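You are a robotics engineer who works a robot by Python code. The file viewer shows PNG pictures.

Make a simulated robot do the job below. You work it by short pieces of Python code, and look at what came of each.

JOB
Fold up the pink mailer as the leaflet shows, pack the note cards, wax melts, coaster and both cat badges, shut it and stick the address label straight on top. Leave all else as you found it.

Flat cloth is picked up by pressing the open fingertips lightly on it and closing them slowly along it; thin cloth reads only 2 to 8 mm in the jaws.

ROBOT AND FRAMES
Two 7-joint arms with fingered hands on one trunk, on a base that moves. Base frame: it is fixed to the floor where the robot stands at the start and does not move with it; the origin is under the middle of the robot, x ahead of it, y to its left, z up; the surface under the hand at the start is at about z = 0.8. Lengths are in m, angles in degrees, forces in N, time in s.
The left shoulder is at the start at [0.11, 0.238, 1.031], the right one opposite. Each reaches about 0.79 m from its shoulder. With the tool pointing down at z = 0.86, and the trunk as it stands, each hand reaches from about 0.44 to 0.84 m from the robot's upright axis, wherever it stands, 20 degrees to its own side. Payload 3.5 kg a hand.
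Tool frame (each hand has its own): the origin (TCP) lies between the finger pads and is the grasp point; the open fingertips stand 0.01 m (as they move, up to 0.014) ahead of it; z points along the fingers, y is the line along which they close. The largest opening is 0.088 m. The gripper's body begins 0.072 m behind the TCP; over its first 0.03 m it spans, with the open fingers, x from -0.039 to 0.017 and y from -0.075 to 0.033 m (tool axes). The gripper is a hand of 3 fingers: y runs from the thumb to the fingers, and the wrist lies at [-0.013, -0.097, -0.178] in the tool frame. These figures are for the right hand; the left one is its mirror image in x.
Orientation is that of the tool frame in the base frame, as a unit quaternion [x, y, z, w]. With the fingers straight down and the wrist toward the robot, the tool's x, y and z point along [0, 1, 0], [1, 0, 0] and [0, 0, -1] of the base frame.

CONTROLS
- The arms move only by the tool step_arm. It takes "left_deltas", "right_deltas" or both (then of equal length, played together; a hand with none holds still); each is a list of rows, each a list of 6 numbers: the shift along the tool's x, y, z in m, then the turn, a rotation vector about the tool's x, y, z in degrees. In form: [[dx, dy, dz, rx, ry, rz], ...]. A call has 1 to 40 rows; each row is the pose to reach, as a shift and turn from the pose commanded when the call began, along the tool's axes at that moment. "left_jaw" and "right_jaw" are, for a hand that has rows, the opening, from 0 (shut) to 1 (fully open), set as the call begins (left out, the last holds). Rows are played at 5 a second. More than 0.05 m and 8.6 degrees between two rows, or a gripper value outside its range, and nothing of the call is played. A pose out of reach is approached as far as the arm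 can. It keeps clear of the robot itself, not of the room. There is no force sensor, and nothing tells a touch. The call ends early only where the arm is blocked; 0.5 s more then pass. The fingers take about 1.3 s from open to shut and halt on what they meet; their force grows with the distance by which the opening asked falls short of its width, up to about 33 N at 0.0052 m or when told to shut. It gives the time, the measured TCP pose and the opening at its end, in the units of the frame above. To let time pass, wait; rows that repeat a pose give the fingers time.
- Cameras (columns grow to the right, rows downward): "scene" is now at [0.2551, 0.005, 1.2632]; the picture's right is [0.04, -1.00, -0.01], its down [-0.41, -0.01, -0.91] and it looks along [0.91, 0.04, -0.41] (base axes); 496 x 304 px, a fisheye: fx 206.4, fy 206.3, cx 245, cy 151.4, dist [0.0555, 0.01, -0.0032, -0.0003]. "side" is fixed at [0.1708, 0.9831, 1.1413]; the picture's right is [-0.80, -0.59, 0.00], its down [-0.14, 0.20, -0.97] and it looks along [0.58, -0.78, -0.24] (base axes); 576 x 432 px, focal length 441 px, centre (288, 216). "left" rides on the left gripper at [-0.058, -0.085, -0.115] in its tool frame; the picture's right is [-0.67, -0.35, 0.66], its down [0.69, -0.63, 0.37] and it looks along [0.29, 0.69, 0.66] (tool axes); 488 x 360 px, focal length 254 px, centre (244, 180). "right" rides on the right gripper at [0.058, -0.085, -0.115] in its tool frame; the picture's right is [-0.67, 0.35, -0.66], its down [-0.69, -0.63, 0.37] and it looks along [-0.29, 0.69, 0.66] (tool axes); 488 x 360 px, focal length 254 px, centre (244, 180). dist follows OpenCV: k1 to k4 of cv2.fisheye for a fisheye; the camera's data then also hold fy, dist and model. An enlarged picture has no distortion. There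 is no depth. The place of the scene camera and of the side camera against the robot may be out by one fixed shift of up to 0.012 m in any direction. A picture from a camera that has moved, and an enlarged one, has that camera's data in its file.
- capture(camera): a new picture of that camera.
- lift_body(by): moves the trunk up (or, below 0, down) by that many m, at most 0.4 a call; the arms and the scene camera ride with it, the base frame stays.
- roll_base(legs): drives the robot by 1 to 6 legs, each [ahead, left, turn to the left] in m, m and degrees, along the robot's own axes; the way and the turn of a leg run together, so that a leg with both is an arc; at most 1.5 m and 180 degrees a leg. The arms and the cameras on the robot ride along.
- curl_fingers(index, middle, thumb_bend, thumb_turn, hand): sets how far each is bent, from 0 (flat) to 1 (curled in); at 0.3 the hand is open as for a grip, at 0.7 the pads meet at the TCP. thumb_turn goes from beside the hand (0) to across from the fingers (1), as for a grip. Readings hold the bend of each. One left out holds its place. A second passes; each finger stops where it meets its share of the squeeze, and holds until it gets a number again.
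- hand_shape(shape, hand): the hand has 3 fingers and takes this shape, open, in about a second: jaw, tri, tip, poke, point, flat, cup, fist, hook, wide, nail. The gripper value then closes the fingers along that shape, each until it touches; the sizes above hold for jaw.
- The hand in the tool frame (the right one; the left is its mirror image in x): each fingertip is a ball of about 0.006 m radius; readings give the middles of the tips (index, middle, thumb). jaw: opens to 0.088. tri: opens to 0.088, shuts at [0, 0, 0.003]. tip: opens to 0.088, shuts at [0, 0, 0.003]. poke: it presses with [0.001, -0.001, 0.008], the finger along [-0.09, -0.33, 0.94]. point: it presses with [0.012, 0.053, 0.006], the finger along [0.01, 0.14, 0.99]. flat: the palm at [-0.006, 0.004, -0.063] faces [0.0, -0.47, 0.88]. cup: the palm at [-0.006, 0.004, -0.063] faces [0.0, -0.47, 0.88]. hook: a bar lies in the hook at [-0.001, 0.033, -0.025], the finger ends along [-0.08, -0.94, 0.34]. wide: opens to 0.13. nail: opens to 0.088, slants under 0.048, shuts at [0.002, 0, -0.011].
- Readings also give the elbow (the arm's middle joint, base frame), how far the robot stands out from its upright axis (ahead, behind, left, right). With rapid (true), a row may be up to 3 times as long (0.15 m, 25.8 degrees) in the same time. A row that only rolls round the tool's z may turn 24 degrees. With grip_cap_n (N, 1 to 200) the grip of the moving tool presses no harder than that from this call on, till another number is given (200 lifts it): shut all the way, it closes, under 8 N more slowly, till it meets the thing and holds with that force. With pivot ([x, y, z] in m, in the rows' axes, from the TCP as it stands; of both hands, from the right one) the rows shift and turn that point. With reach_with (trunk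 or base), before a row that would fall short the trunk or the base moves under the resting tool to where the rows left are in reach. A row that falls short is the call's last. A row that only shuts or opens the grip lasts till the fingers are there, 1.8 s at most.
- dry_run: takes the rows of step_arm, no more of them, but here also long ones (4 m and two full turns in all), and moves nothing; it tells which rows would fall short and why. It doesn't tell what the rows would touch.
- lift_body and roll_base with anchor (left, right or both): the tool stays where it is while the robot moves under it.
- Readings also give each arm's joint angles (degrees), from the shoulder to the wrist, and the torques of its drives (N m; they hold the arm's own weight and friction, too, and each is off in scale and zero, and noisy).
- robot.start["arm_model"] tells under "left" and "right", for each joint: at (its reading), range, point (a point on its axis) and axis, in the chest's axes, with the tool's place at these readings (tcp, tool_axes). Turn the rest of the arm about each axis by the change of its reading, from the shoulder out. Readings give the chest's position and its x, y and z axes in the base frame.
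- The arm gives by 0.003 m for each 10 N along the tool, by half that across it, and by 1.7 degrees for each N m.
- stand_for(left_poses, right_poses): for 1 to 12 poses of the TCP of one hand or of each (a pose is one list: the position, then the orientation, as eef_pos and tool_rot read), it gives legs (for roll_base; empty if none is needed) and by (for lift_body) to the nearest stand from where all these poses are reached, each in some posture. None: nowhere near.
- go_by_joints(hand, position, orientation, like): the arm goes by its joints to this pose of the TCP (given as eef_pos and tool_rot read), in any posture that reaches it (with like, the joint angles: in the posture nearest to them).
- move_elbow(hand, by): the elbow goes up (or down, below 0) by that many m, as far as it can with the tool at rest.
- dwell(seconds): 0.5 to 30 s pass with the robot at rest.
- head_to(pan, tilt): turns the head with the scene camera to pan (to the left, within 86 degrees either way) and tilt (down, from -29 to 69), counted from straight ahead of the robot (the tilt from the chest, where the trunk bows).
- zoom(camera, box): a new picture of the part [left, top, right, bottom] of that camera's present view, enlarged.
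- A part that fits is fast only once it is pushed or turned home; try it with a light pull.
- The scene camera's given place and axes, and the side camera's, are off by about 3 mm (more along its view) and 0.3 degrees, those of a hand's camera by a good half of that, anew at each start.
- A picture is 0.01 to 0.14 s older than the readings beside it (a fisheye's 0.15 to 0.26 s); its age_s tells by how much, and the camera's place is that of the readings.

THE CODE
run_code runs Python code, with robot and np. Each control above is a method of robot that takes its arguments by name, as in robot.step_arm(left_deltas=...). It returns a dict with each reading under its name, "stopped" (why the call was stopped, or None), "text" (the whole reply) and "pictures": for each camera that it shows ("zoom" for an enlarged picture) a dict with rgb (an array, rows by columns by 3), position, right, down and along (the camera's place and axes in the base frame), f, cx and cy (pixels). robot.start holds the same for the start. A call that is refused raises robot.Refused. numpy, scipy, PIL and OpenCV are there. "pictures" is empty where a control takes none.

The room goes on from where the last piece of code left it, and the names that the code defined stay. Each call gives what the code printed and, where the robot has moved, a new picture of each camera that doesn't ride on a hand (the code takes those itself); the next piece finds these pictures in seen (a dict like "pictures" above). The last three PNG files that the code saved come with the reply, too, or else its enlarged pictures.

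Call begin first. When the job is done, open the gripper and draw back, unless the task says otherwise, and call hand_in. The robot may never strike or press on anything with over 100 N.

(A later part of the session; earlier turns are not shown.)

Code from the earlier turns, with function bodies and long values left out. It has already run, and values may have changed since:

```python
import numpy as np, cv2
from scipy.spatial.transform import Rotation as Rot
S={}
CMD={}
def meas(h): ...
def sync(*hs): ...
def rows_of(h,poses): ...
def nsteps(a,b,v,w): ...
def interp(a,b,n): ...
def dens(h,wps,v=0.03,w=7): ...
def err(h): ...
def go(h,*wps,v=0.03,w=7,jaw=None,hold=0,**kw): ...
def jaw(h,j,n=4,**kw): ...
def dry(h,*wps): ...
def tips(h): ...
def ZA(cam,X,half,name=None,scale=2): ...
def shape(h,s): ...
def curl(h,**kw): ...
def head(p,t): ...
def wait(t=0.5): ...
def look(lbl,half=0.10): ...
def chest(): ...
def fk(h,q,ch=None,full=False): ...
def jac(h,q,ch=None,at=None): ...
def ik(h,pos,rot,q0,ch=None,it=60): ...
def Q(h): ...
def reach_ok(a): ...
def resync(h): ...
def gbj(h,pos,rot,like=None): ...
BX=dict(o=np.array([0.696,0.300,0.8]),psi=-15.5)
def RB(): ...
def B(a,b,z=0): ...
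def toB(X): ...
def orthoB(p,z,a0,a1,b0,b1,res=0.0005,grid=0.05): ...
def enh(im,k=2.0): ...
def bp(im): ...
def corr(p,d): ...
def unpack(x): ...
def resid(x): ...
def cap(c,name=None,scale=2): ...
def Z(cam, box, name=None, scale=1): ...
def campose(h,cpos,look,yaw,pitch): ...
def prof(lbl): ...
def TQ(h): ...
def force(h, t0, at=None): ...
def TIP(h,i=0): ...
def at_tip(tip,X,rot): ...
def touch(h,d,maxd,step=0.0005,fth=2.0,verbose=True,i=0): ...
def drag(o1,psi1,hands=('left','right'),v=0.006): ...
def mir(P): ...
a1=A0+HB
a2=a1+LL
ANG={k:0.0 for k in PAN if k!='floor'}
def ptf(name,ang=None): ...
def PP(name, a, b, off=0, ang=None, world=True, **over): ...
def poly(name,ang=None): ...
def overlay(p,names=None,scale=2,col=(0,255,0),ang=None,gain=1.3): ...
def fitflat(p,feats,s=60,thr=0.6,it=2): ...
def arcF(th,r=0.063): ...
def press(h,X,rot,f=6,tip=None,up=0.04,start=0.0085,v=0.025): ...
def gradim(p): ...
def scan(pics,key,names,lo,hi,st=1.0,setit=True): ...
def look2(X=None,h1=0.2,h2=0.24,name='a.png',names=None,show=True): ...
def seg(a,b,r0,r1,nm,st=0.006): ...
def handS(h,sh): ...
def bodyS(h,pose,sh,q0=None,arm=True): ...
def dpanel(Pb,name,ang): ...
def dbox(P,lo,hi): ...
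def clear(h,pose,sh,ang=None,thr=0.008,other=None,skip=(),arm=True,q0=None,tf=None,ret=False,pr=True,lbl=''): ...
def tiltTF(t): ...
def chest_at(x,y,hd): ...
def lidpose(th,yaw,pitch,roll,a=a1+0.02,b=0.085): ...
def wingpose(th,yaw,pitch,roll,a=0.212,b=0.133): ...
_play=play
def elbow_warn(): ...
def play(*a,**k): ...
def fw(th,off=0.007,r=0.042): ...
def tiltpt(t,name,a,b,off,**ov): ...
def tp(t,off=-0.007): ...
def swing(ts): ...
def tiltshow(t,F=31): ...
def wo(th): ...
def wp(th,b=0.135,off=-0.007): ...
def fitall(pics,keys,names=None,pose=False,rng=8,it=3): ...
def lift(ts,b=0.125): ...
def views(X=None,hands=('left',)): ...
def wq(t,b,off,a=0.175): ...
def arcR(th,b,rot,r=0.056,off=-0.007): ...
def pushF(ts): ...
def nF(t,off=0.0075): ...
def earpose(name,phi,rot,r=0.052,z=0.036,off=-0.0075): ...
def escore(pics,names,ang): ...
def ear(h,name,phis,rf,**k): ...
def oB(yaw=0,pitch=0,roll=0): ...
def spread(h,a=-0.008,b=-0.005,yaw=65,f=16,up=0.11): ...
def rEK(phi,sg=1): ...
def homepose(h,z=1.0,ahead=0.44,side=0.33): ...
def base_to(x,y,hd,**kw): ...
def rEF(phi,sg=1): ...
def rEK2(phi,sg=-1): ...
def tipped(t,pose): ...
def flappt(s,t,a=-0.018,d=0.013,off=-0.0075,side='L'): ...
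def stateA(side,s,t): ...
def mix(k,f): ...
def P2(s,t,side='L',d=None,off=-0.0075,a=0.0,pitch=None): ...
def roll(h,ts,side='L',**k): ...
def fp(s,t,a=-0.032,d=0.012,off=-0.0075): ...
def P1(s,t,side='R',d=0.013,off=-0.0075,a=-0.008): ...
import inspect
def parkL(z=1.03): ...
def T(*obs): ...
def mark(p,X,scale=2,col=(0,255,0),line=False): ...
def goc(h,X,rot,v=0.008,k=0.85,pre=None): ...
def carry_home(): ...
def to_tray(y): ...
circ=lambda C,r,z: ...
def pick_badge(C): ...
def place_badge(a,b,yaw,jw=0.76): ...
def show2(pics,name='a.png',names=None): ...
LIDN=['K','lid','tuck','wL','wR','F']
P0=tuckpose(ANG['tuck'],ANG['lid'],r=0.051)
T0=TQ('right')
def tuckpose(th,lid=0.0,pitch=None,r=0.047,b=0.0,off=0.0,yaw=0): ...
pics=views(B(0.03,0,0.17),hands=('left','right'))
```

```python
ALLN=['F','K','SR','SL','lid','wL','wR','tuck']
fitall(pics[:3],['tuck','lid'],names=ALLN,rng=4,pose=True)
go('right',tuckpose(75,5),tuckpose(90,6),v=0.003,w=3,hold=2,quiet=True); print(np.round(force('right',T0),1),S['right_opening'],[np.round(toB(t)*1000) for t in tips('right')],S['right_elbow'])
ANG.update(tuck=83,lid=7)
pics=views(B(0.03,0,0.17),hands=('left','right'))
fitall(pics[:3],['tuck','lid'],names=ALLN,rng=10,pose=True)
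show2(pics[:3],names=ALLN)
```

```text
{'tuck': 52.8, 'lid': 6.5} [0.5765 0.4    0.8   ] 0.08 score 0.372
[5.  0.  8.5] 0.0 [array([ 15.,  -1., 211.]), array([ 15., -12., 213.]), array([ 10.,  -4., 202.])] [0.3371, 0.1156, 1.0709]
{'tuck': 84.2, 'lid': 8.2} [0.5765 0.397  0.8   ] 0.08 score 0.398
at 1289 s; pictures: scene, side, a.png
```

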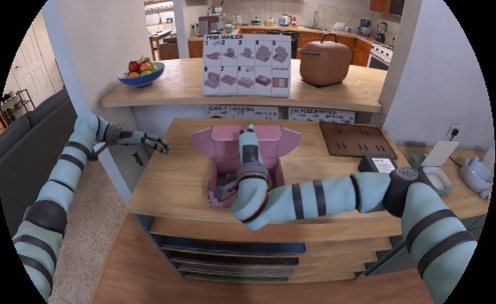

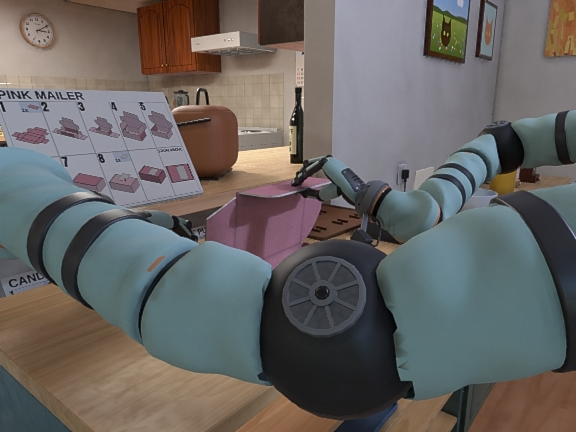

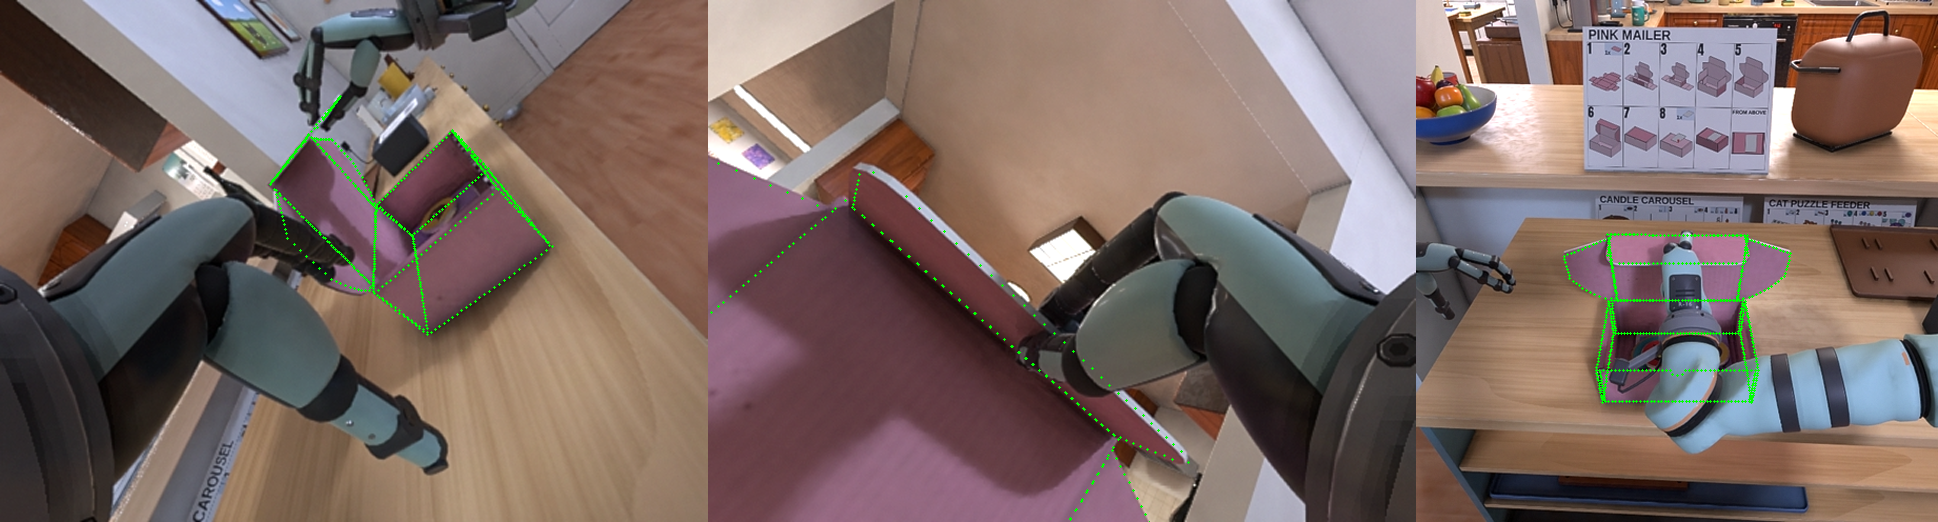

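```python
W=[tuckpose(100,5,78),tuckpose(109,4,85)]
clear('right',W[-1],'shut',ang={**ANG,'tuck':105,'lid':5},thr=0.04)
go('right',*W,v=0.003,w=3,hold=2,quiet=True); print(np.round(force('right',T0),1),S['right_opening'],[np.round(toB(t)*1000) for t in tips('right')],S['right_elbow'])
ANG.update(tuck=103,lid=6)
pics=views(B(0.03,0,0.17),hands=('left','right'))
fitall(pics[:3],['tuck','lid'],names=ALLN,rng=8,pose=True)
show2(pics[:3],names=ALLN)
```

```text
right  {'F': ('cam', 34), 'lid': ('itip', 34), 'tuck': ('itip', -5)}
[ 5.5  4.2 10.7] 0.0 [array([ 22.,   1., 201.]), array([ 21., -10., 202.]), array([ 19.,  -0., 190.])] [0.33, 0.136, 1.0413]
{'tuck': 107.2, 'lid': 5.7} [0.577  0.3952 0.8   ] 0.92 score 0.411
at 1291 s; pictures: scene, side, a.png
```

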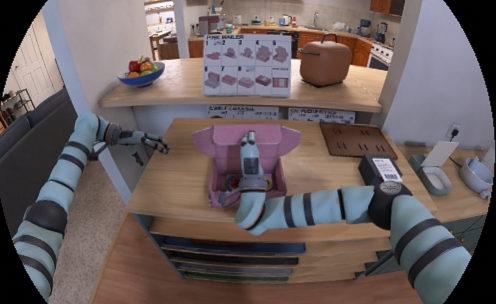

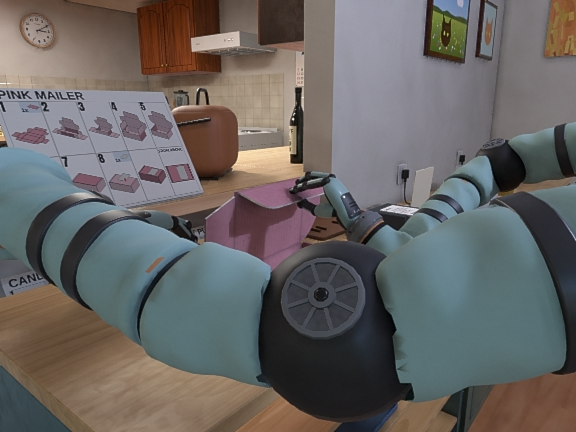

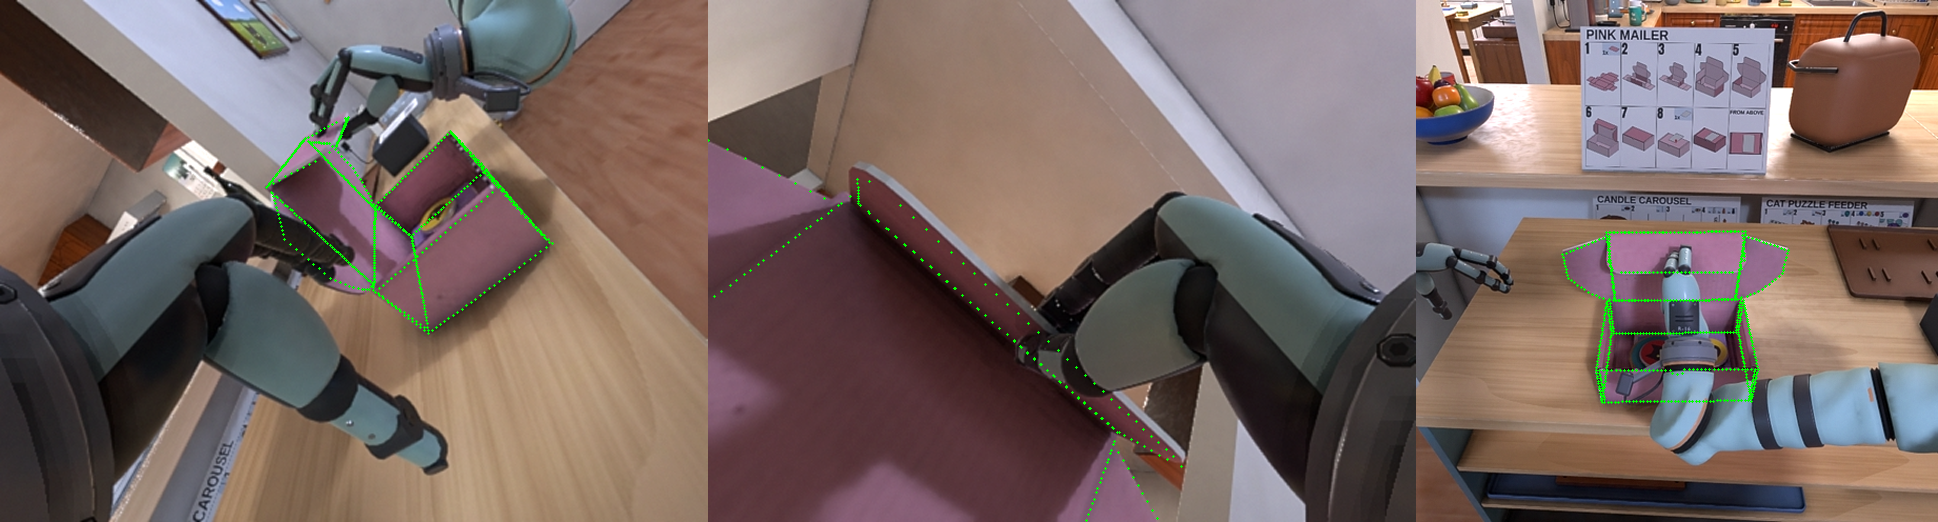

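```python
go('right',tuckpose(95,3,76),tuckpose(80,2,70),tuckpose(70,2,66),v=0.004,w=3,hold=2,quiet=True); print(np.round(force('right',T0),1))
jaw('right',0.15,n=3,quiet=True); jaw('right',0.5,n=4,quiet=True)
P,Rr=CMD['right']; go('right',(P-Rr.apply([0,0,0.05]),Rr),v=0.01,quiet=True)
go('right',(B(-0.06,-0.12,0.26),oB(40,35)),(B(0.0,-0.27,0.16),oB(75,20)),v=0.03,quiet=True)
ANG.update(tuck=66,lid=2)
pics=views(B(0.03,0,0.14),hands=('left','right'))
fitall(pics,['tuck','lid','wL','wR','K'],names=ALLN,rng=8,pose=True)
show2(pics[:3],names=ALLN)
```

```text
[ 5.4  1.3 -0.6]
{'tuck': 68.8, 'lid': 1.0, 'wL': 2.2, 'wR': -0.1, 'K': 88.0} [0.578  0.3917 0.8   ] 1.47 score 0.481
at 1302 s; pictures: scene, side, a.png
```

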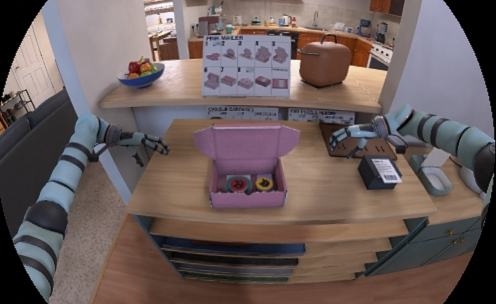

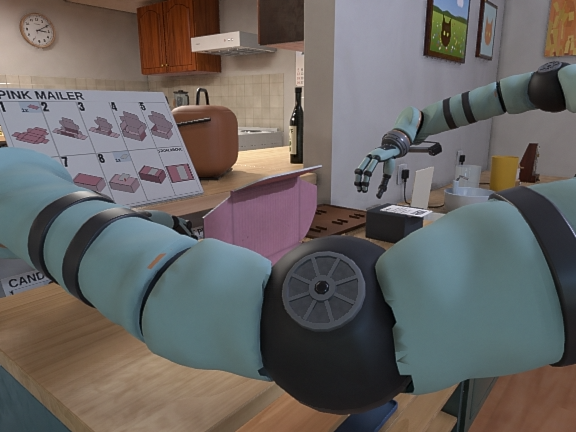

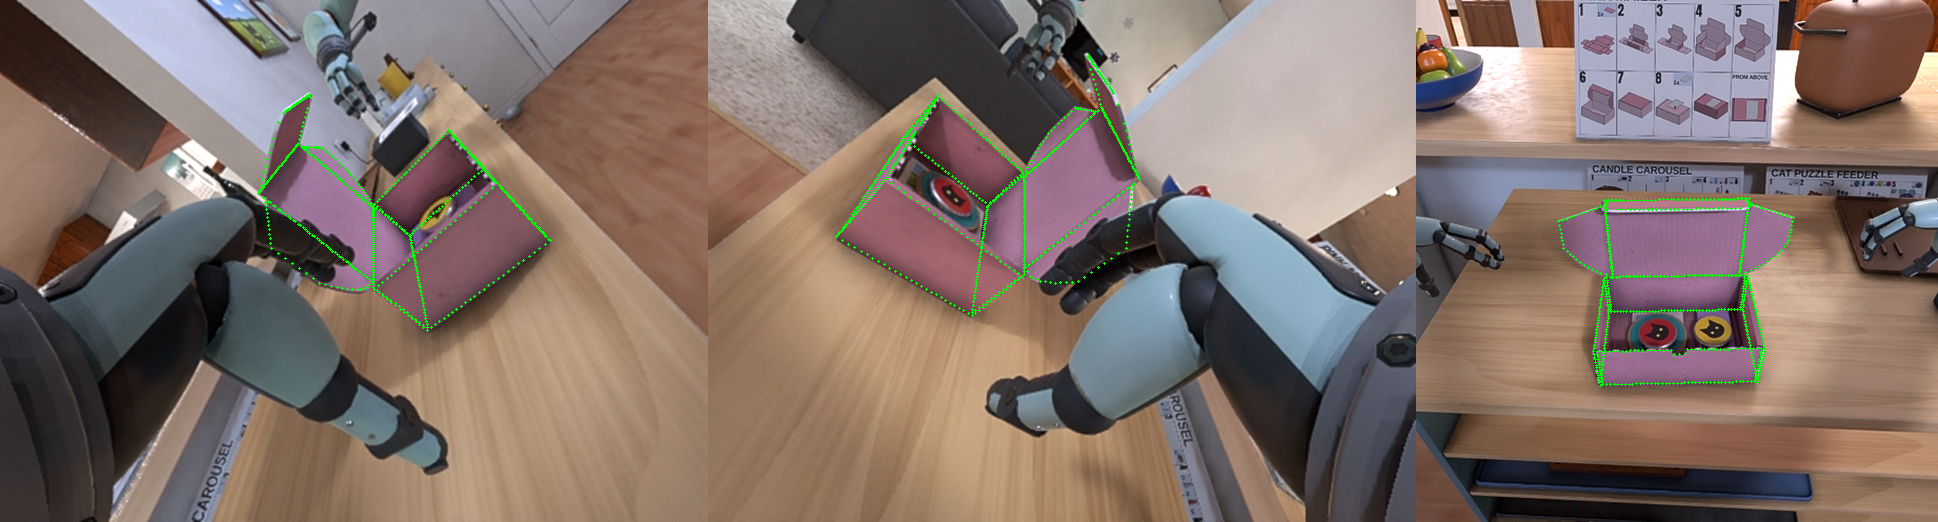

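```python
def axrot(y,z):
    z=np.array(z,float); z/=np.linalg.norm(z); y=np.array(y,float); y-=z*(y@z); y/=np.linalg.norm(y)
    return RB()*Rot.from_matrix(np.c_[np.cross(y,z),y,z])
def wpinch(h,th,thh=None,lid=None,r=0.048,s=0.083,tau=15,inw=0.0,back=0.0):
    sg=1 if h=='left' else -1; w='wL' if sg>0 else 'wR'
    thh=np.interp(th,[0,15,35,60,90],[14,26,40,55,68]) if thh is None else thh
    t=np.radians(thh); ta=np.radians(tau)
    rot=axrot([np.cos(t),sg*np.sin(t),0],[np.sin(t)*np.cos(ta),-sg*np.cos(t)*np.cos(ta),-np.sin(ta)])
    X=PP(w,a1+s,sg*(0.0962+r),0,**{w:th,'lid':ANG['lid'] if lid is None else lid})+RB().apply([0,-sg*inw,0])
    return at_tip(np.array([0,0,0.003+back]),X,rot)
base_to(-0.03,0.39,0)
for h in ('left','right'):
    W=[wpinch(h,0,back=0.06)]+[wpinch(h,t) for t in (0,15,35,60,90)]
    print(h,[np.round(toB(w[0])*1000) for w in W]); dry(h,*W)
for t in (0,35,60,90):
    A={**ANG,'wL':t,'wR':t}
    clear('right',wpinch('right',t),'shut',ang=A,thr=0.03)
    print('wrist',np.round(toB(wpinch('right',t)[0]+wpinch('right',t)[1].apply([-0.013,-0.097,-0.178])),3))
```

```text
None [-0.03, 0.3928, 0.2]
left [array([ 58., 203., 174.]), array([ 72., 147., 158.]), array([ 59., 145., 158.]), array([ 43., 138., 159.]), array([ 29., 122., 159.]), array([ 22.,  97., 159.])]
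every row is in reach
left fingertips at the last pose, as now bent (base frame): [[0.617, 0.532, 0.965], [0.615, 0.535, 0.951], [0.58, 0.441, 0.96]]
right [array([  58., -203.,  174.]), array([  72., -147.,  158.]), array([  59., -145.,  158.]), array([  43., -138.,  159.]), array([  29., -122.,  159.]), array([ 22., -97., 159.])]
every row is in reach
right fingertips at the last pose, as now bent (base frame): [[0.616, 0.271, 0.964], [0.613, 0.27, 0.951], [0.591, 0.323, 0.96]]
 right  {'wR': ('mtip', -2)}
wrist [-0.065 -0.294  0.192]
 right  {'wR': ('mtip', -1)}
wrist [-0.144 -0.21   0.192]
 right  {'wR': ('itip', -2)}
wrist [-0.171 -0.143  0.192]
 right  {'wR': ('itip', -2)}
wrist [-0.177 -0.073  0.192]
at 1303 s; pictures: scene, side
```

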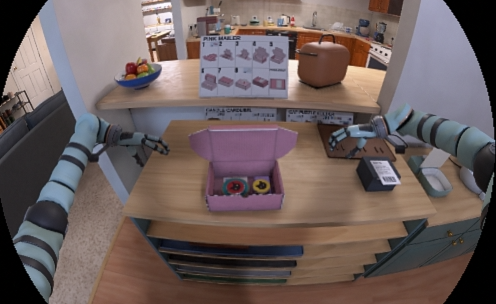

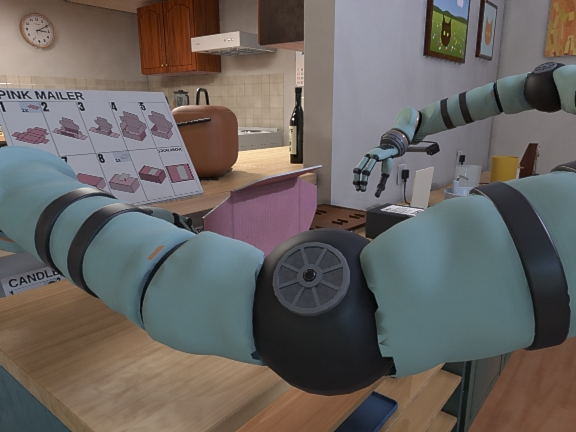

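```python
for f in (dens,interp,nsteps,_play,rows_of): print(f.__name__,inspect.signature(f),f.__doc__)
jaw('left',0.45,n=2,quiet=True); jaw('right',0.45,n=2,quiet=True)
go('right',wpinch('right',0,back=0.08),wpinch('right',0,back=0.04),v=0.03,w=6,hold=1)
go('left',wpinch('left',0,back=0.08),wpinch('left',0,back=0.04),v=0.03,w=6,hold=1)
print(S['left_elbow'],S['right_elbow'])
pics=views(B(0.03,0,0.14),hands=('left','right'))
fitall(pics,['tuck','lid','wL','wR'],names=ALLN,rng=4,pose=True)
show2(pics[:3],names=ALLN)
```

```text
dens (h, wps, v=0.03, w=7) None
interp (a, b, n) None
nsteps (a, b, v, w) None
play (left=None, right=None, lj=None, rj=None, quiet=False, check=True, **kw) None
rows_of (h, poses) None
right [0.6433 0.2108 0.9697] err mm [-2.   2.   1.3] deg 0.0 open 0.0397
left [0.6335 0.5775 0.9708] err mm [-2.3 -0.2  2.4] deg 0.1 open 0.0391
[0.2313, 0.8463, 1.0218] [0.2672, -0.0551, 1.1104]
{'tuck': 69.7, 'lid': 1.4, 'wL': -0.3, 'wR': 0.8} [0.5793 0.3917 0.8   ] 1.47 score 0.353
at 1315 s; pictures: scene, side, a.png
```

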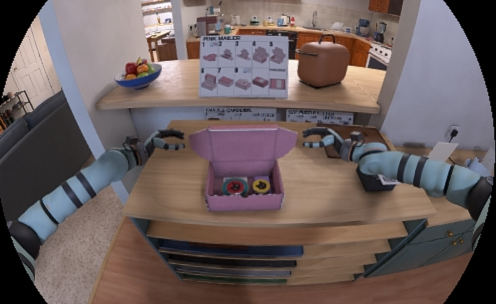

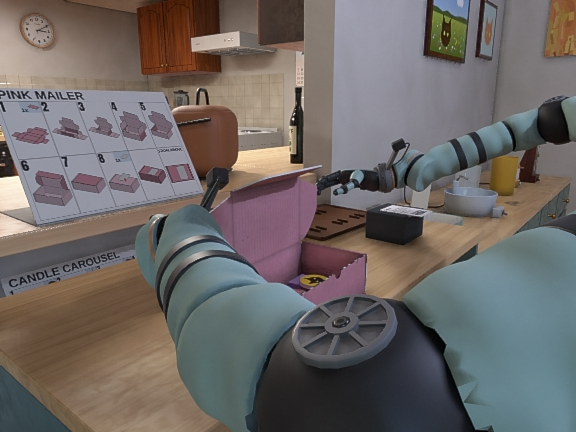

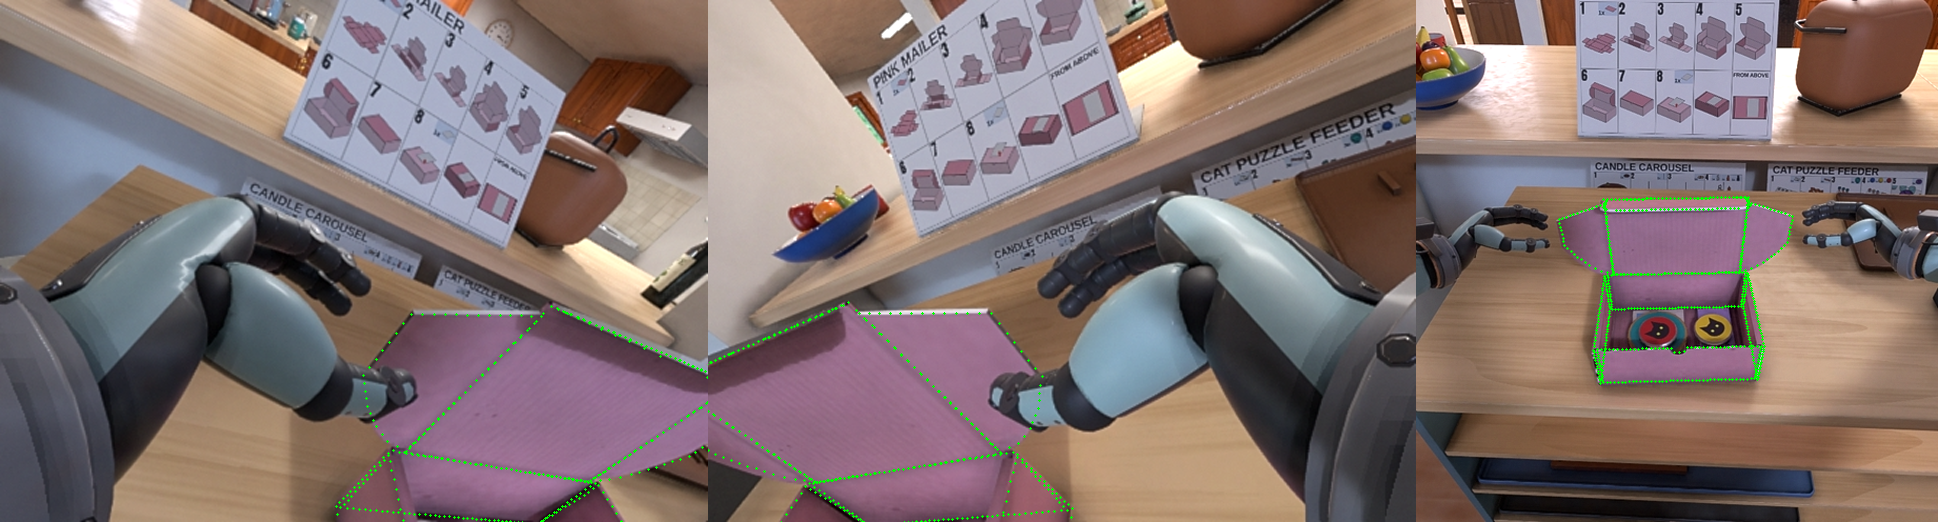

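```python
E={'left':np.zeros(3),'right':np.zeros(3)}
def go2(L,Rr,v=0.004,w=3,hold=1,corr=True,**kw):
    pl,pr=[],[]; a,b=CMD['left'],CMD['right']
    for l,r in zip(L,Rr):
        if corr: l=(l[0]-E['left'],l[1]); r=(r[0]-E['right'],r[1])
        n=max(nsteps(a,l,v,w),nsteps(b,r,v,w)); pl+=list(interp(a,l,n)); pr+=list(interp(b,r,n)); a,b=l,r
    pl+=[a]*hold; pr+=[b]*hold
    return play(left=pl,right=pr,quiet=True,**kw)
def updE():
    for h in E: E[h]=meas(h)[0]-CMD[h][0]
    print({h:np.round(E[h]*1000,1) for h in E})
def F2(): print('F',{h:np.round(RB().inv().apply(force(h,T2[h])),1) for h in T2})
updE()
go2([wpinch('left',0,back=0.012)],[wpinch('right',0,back=0.012)],v=0.008,hold=2); updE()
go2([wpinch('left',0)],[wpinch('right',0)],v=0.004,hold=2); updE()
T2={h:TQ(h) for h in E}
go2([wpinch('left',0)],[wpinch('right',0)],hold=3,lj=0.2,rj=0.2)
go2([wpinch('left',0)],[wpinch('right',0)],hold=6,lj=0,rj=0,grip_cap_n=12)
print(S['left_opening'],S['right_opening']); F2()
go2([wpinch('left',t,inw=0.001) for t in (8,15,25)],[wpinch('right',t,inw=0.001) for t in (8,15,25)],v=0.003,hold=2); F2()
ANG.update(wL=18,wR=18)
pics=views(B(0.03,0,0.14),hands=('left','right'))
fitall(pics[:3],['wL','wR','lid'],names=ALLN,rng=12,pose=True)
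show2(pics[:3],names=ALLN)
```

```text
{'left': array([-2.3, -0.2,  2.4]), 'right': array([-2.1,  2. ,  1.3])}
{'left': array([-0.6, -0.8,  2.4]), 'right': array([-1.3,  0.4,  0.7])}
{'left': array([-0.7,  0.6,  2. ]), 'right': array([-0.6,  1.5,  1.3])}
0.0001 0.0
F {'left': array([-3. , -1. ,  0.6]), 'right': array([-0.6,  2. , -1.2])}
F {'left': array([4.8, 4.1, 1.2]), 'right': array([13.4, -0.8, -1.8])}
{'wL': 17.7, 'wR': 15.5, 'lid': 2.4} [0.5748 0.3927 0.8   ] 1.75 score 0.257
at 1324 s; pictures: scene, side, a.png
```

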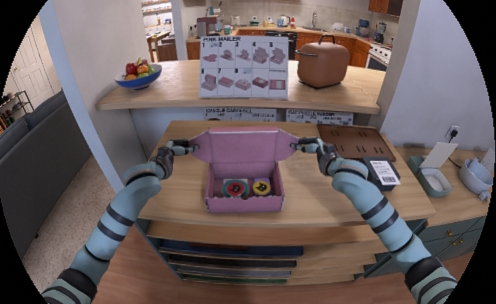

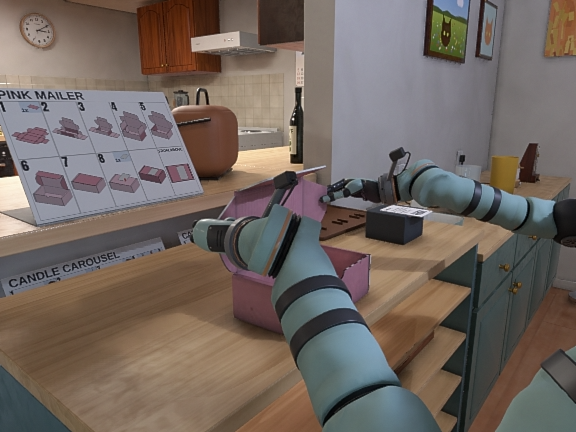

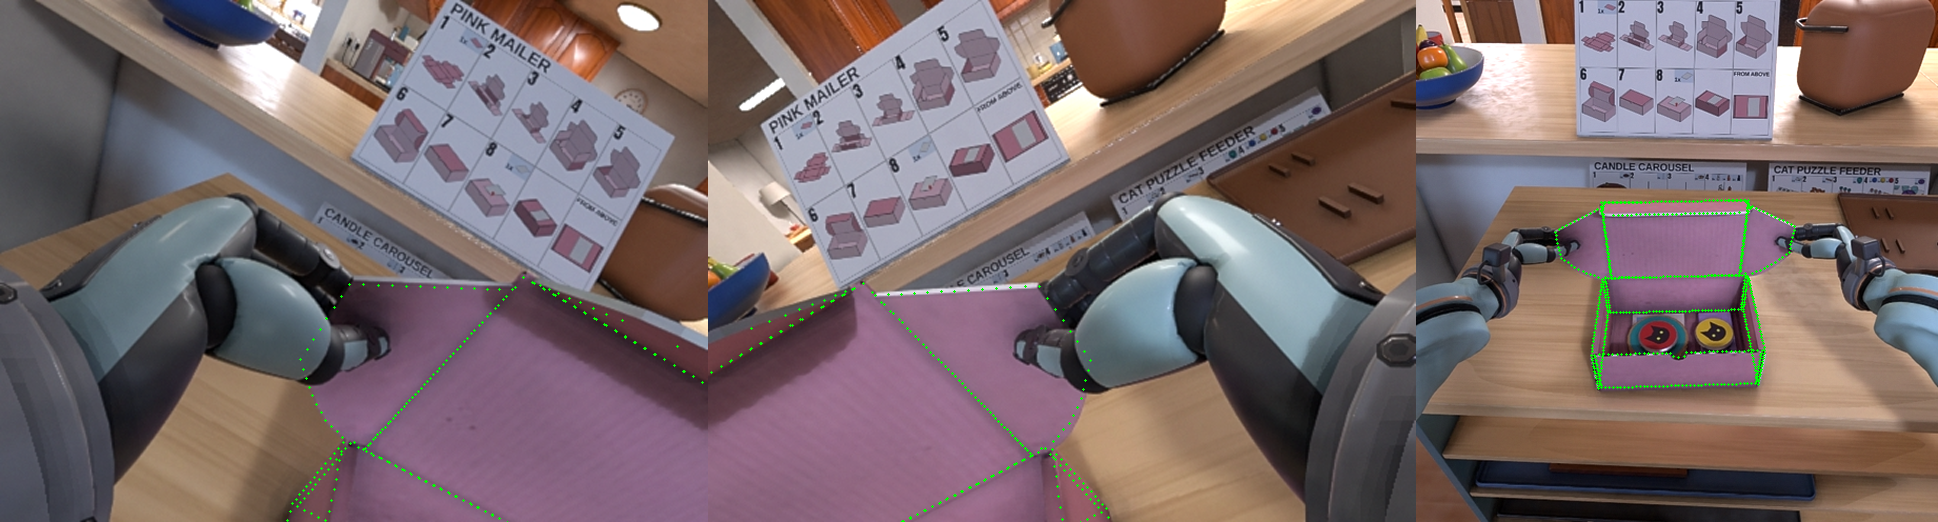

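```python
BX['o']=np.array([0.578,0.392,0.8]); BX['psi']=1.5; ANG['lid']=1.5
ths=(35,47,60)
go2([wpinch('left',t,inw=0.001) for t in ths],[wpinch('right',t,inw=0.001) for t in ths],v=0.003,hold=2)
print(S['left_elbow'],S['right_elbow'],[np.round(toB(meas(h)[0])*1000) for h in E])
ANG.update(wL=55,wR=55)
pics=views(B(0.03,0,0.14),hands=('left','right'))
fitall(pics[:3],['wL','wR','lid'],names=ALLN,rng=10,pose=True)
show2(pics[:3],names=ALLN)
```

```text
[0.1843, 0.6674, 0.8578] [0.1884, 0.1168, 0.8557] [array([ 25., 121., 159.]), array([  24., -124.,  160.])]
{'wL': 59.6, 'wR': 53.9, 'lid': 3.6} [0.576  0.3927 0.8   ] 1.71 score 0.270
at 1327 s; pictures: scene, side, a.png
```

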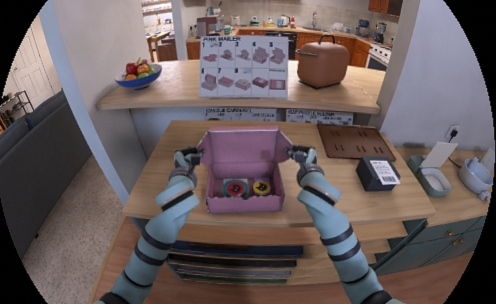

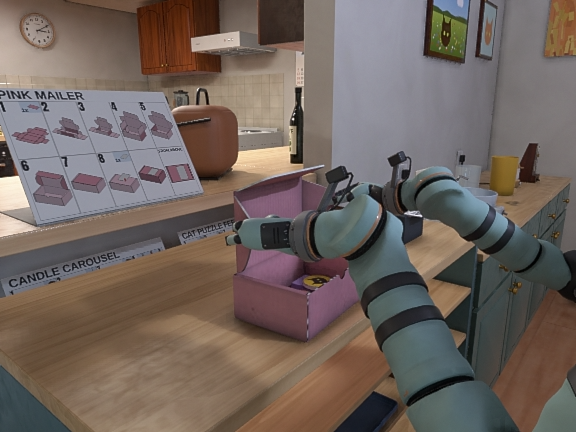

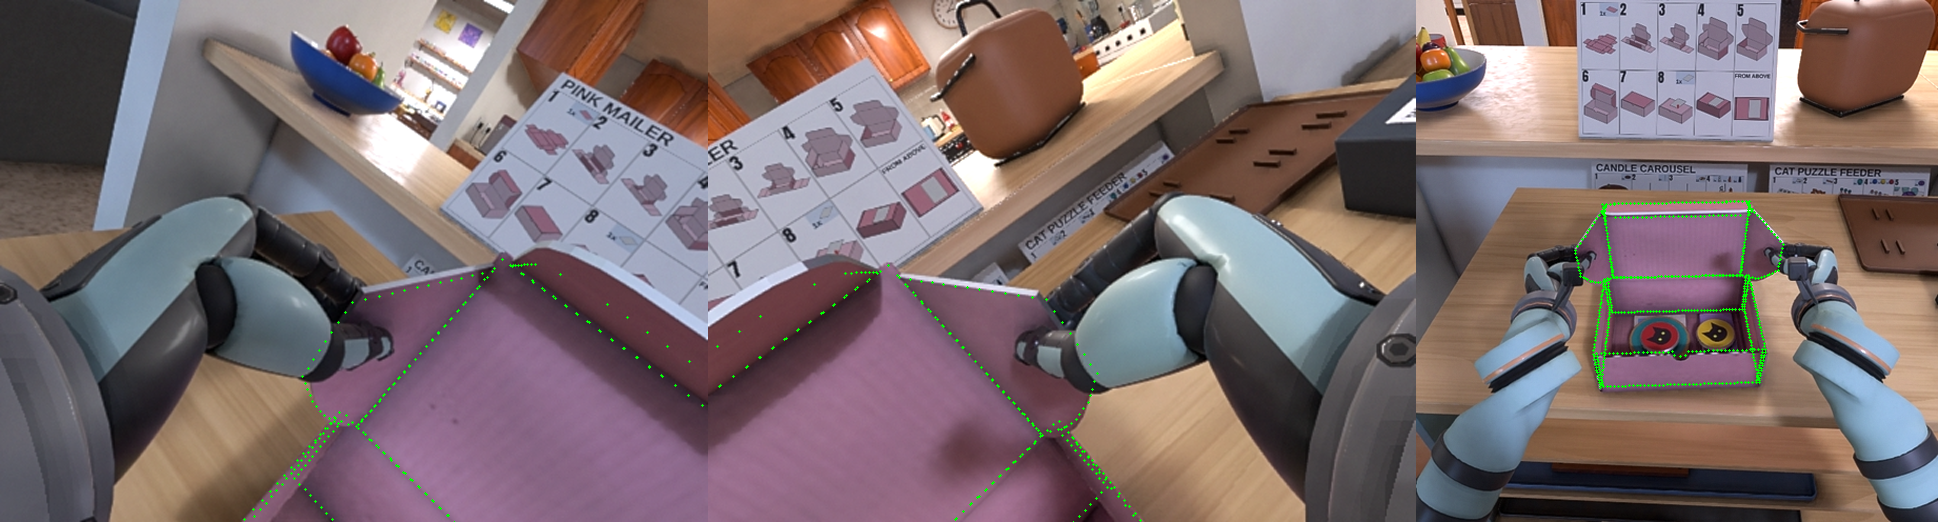

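```python
BX['o']=np.array([0.577,0.3925,0.8]); ANG['lid']=2.0
seq=[(72,59),(85,63),(98,66)]
go2([wpinch('left',t,th,inw=0.0) for t,th in seq],[wpinch('right',t,th,inw=0.001) for t,th in seq],v=0.003,hold=2)
print(S['left_elbow'],S['right_elbow'],[np.round(toB(meas(h)[0])*1000) for h in E],S['left_opening'],S['right_opening'])
ANG.update(wL=92,wR=92)
pics=views(B(0.03,0,0.14),hands=('left','right'))
fitall(pics[:3],['wL','wR','lid','tuck'],names=ALLN,rng=10,pose=True)
show2(pics[:3],names=ALLN)
```

```text
[0.1876, 0.6108, 0.8557] [0.1945, 0.1629, 0.8557] [array([ 19.,  93., 159.]), array([ 19., -97., 158.])] 0.0 0.0
{'wL': 90.1, 'wR': 92.9, 'lid': 2.0, 'tuck': 67.9} [0.575  0.3905 0.8   ] 2.33 score 0.278
at 1330 s; pictures: scene, side, a.png
```

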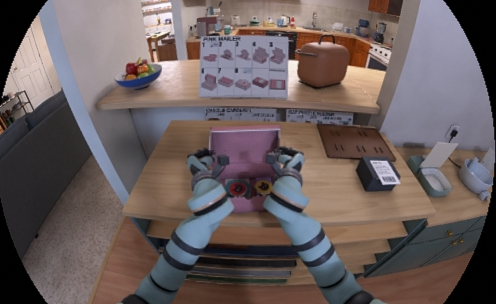

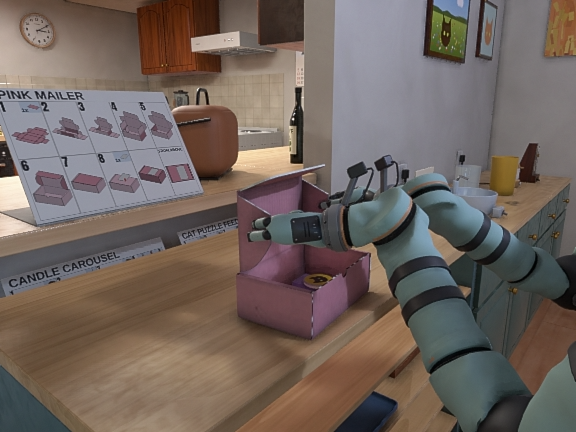

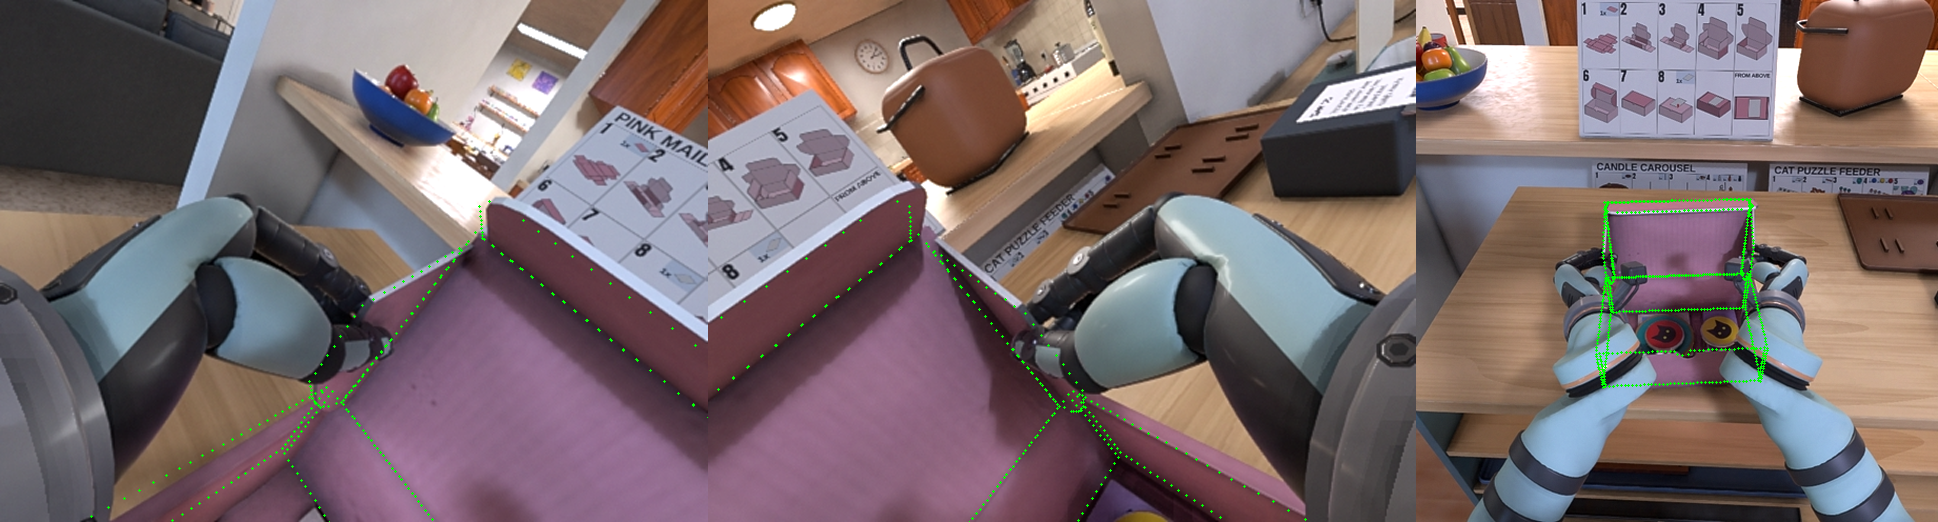

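```python
seq=[(80,61),(68,57),(60,54)]
go2([wpinch('left',t,th) for t,th in seq],[wpinch('right',t,th) for t,th in seq],v=0.004,hold=1)
go2([wpinch('left',60,54)],[wpinch('right',60,54)],hold=3,lj=0.15,rj=0.15)
go2([wpinch('left',60,54)],[wpinch('right',60,54)],hold=3,lj=0.45,rj=0.45)
go2([wpinch('left',60,54,back=0.05)],[wpinch('right',60,54,back=0.05)],v=0.01)
go2([(B(0.0,0.24,0.16),oB(-75,25))],[(B(0.0,-0.24,0.16),oB(75,25))],v=0.025,w=5,hold=2)
print(S['left_elbow'],S['right_elbow'])
ANG.update(wL=58,wR=58)
pics=views(B(0.03,0,0.14),hands=('left','right'))
fitall(pics,['wL','wR','lid','tuck'],names=ALLN,rng=10,pose=True)
fitall(pics,['wL','wR','lid','tuck'],names=ALLN,rng=4,pose=True)
show2(pics[:3],names=ALLN)
```

```text
[0.2513, 0.8513, 1.1382] [0.2757, -0.045, 1.13]
{'wL': 57.2, 'wR': 61.3, 'lid': 2.2, 'tuck': 66.4} [0.5725 0.3847 0.8   ] 4.62 score 0.516
{'wL': 55.0, 'wR': 62.2, 'lid': 1.8, 'tuck': 66.9} [0.5722 0.3847 0.8   ] 4.76 score 0.522
at 1344 s; pictures: scene, side, a.png
```

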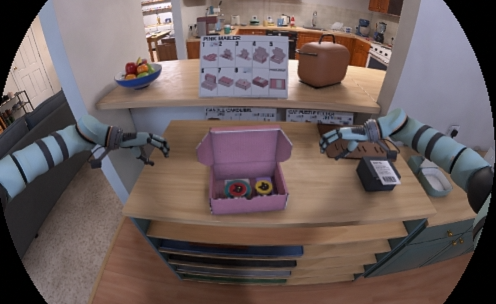

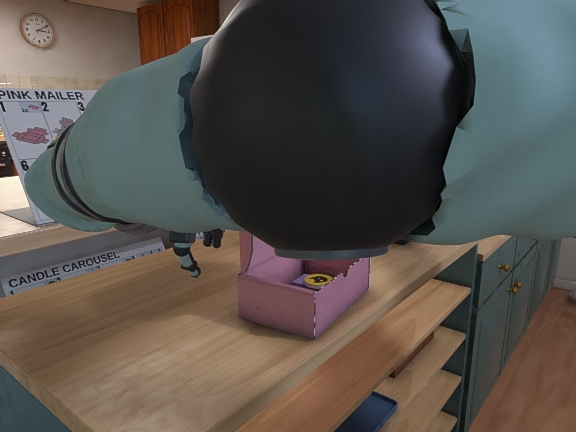

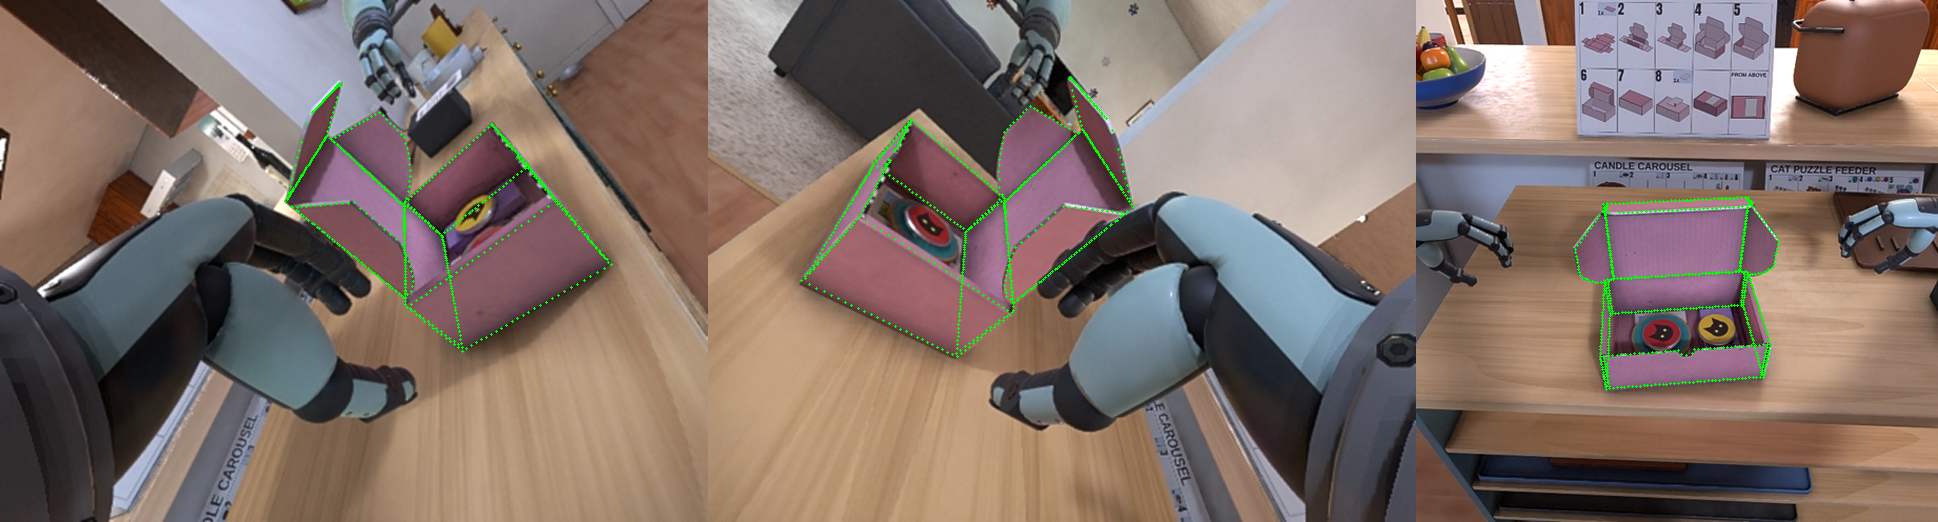

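```python
for h in E: shape(h,'flat')
wait(1)
for h in E: print(h,S[h+'_bend'],[np.round(TIP(h,i),4) for i in range(3)])
for h in E: curl(h,middle=0.14)
wait(0.6)
for h in E: print(h,S[h+'_bend'],[np.round(TIP(h,i),4) for i in range(3)])
MT={h:TIP(h,1) for h in E}
def rflat(h,gam=45,dn=40):
    sg=1 if h=='left' else -1; g=np.radians(gam); dd=np.radians(dn)
    d=np.array([np.cos(dd),0,-np.sin(dd)]); n=np.array([0,-sg,0.])
    f=np.cos(g)*d+np.sin(g)*n; m=-np.sin(g)*d+np.cos(g)*n
    return axrot(0.88*f-0.47*m,0.47*f+0.88*m)
def wpush(h,th,lid,r=0.033,s=0.094,off=-0.0075,gam=45,dn=40):
    sg=1 if h=='left' else -1; w='wL' if sg>0 else 'wR'
    return at_tip(MT[h],PP(w,a1+s,sg*(0.0962+r),off,**{w:th,'lid':lid}),rflat(h,gam,dn))
for h in E:
    W=[wpush(h,58,2,off=-0.035),wpush(h,58,2),wpush(h,98,2),wpush(h,98,30),wpush(h,98,62)]
    print([np.round(toB(w[0]+w[1].apply(MT[h]))*1000) for w in W]); dry(h,*W)
for t,l in ((58,2),(98,2),(98,30),(98,62)):
    clear('right',wpush('right',t,l),'flat',ang={**ANG,'wL':t,'wR':t,'lid':l},thr=0.03)
```

```text
left [0.0, 0.0, 0.7, 0.0] [array([-0.0098,  0.0813, -0.0198]), array([ 0.0093,  0.0898, -0.0153]), array([-0.0347,  0.0464, -0.0392])]
right [0.0, 0.0, 0.24, 0.0] [array([ 0.0099,  0.0809, -0.0212]), array([-0.0094,  0.0892, -0.0165]), array([ 0.0356,  0.0468, -0.0398])]
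left [0.0, 0.14, 0.73, 0.06] [array([-0.0102,  0.0801, -0.0199]), array([ 0.0093,  0.0735, -0.0024]), array([-0.0334,  0.0467, -0.039 ])]
right [0.0, 0.14, 0.33, 0.05] [array([ 0.0099,  0.0809, -0.0212]), array([-0.0092,  0.0717, -0.0047]), array([ 0.0332,  0.0482, -0.0403])]
[array([ 62., 143., 168.]), array([ 47., 120., 168.]), array([ 37.,  99., 168.]), array([ -3.,  99., 141.]), array([-27.,  99.,  92.])]
every row is in reach
left fingertips at the last pose, as now bent (base frame): [[0.556, 0.497, 0.901], [0.536, 0.481, 0.894], [0.549, 0.524, 0.936]]
[array([  62., -143.,  168.]), array([  47., -120.,  168.]), array([ 37., -99., 168.]), array([ -3., -99., 141.]), array([-27., -99.,  92.])]
every row is in reach
right fingertips at the last pose, as now bent (base frame): [[0.576, 0.273, 0.899], [0.553, 0.285, 0.894], [0.574, 0.245, 0.935]]
 right  {'lid': ('mtip', 22), 'wR': ('mtip', 9)}
 right  {'lid': ('itip', 12), 'wR': ('mtip', 2)}
 right  {'lid': ('itip', 10), 'wR': ('mtip', 2)}
 right  {'lid': ('itip', 14), 'eFR': ('mtip', 10), 'eKR': ('mtip', 25), 'wR': ('mtip', 4), 'SR': ('m3', 4), 'pR': ('mtip', 2), 'IR': ('mtip', 2)}
at 1350 s; pictures: scene, side
```

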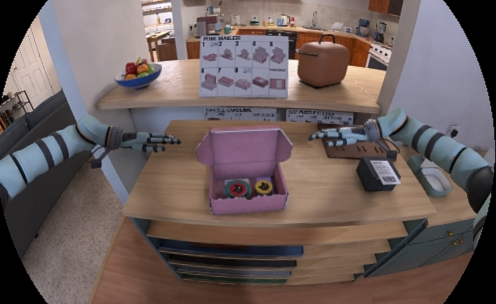

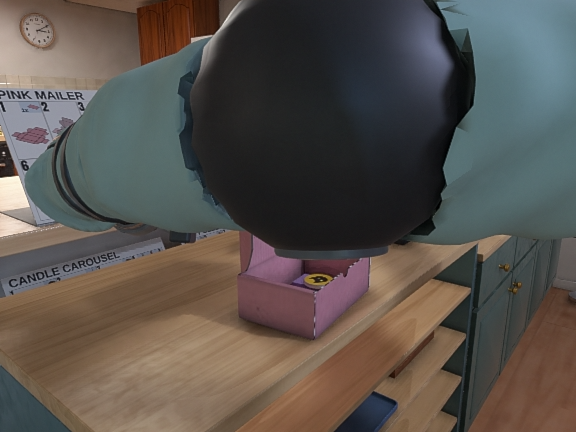

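```python
for h in E: curl(h,middle=0.11)
wait(0.6)
MT={'right':(TIP('right',1)+TIP('left',1)*[-1,1,1])/2}; MT['left']=MT['right']*[-1,1,1]; print(MT)
def wp2(tl,tr,lid,**k): 
    k.setdefault('gam',38); return wpush('left',tl,lid,**k),wpush('right',tr,lid,**k)
def go2s(seq,**kw): return go2([s[0] for s in seq],[s[1] for s in seq],**kw)
go2s([wp2(55,62,2,off=-0.06),wp2(55,62,2,off=-0.022)],v=0.02,w=5,hold=2,corr=False); updE()
go2s([wp2(55,62,2,off=-0.011)],v=0.005,hold=2); updE()
print(S['left_elbow'],S['right_elbow'])
head(0,38)
pics=[cap('left'),cap('right'),ZA('scene',B(0.02,0,0.13),0.19)]
fitall(pics,['wL','wR','lid'],names=ALLN,rng=4,pose=True)
show2(pics[:3],names=ALLN)
```

```text
{'right': array([-0.00875,  0.07605, -0.00545]), 'left': array([ 0.00875,  0.07605, -0.00545])}
{'left': array([ 0.2, -1.1, -0.6]), 'right': array([-0.6, -1.2,  1. ])}
{'left': array([-0.3, -2. ,  2.3]), 'right': array([ 1.2,  0.7, -0.1])}
[0.2686, 0.823, 1.212] [0.294, -0.01, 1.2025]
{'wL': 53.5, 'wR': 63.2, 'lid': 1.1} [0.5722 0.3847 0.8   ] 4.76 score 0.506
at 1361 s; pictures: scene, side, a.png
```

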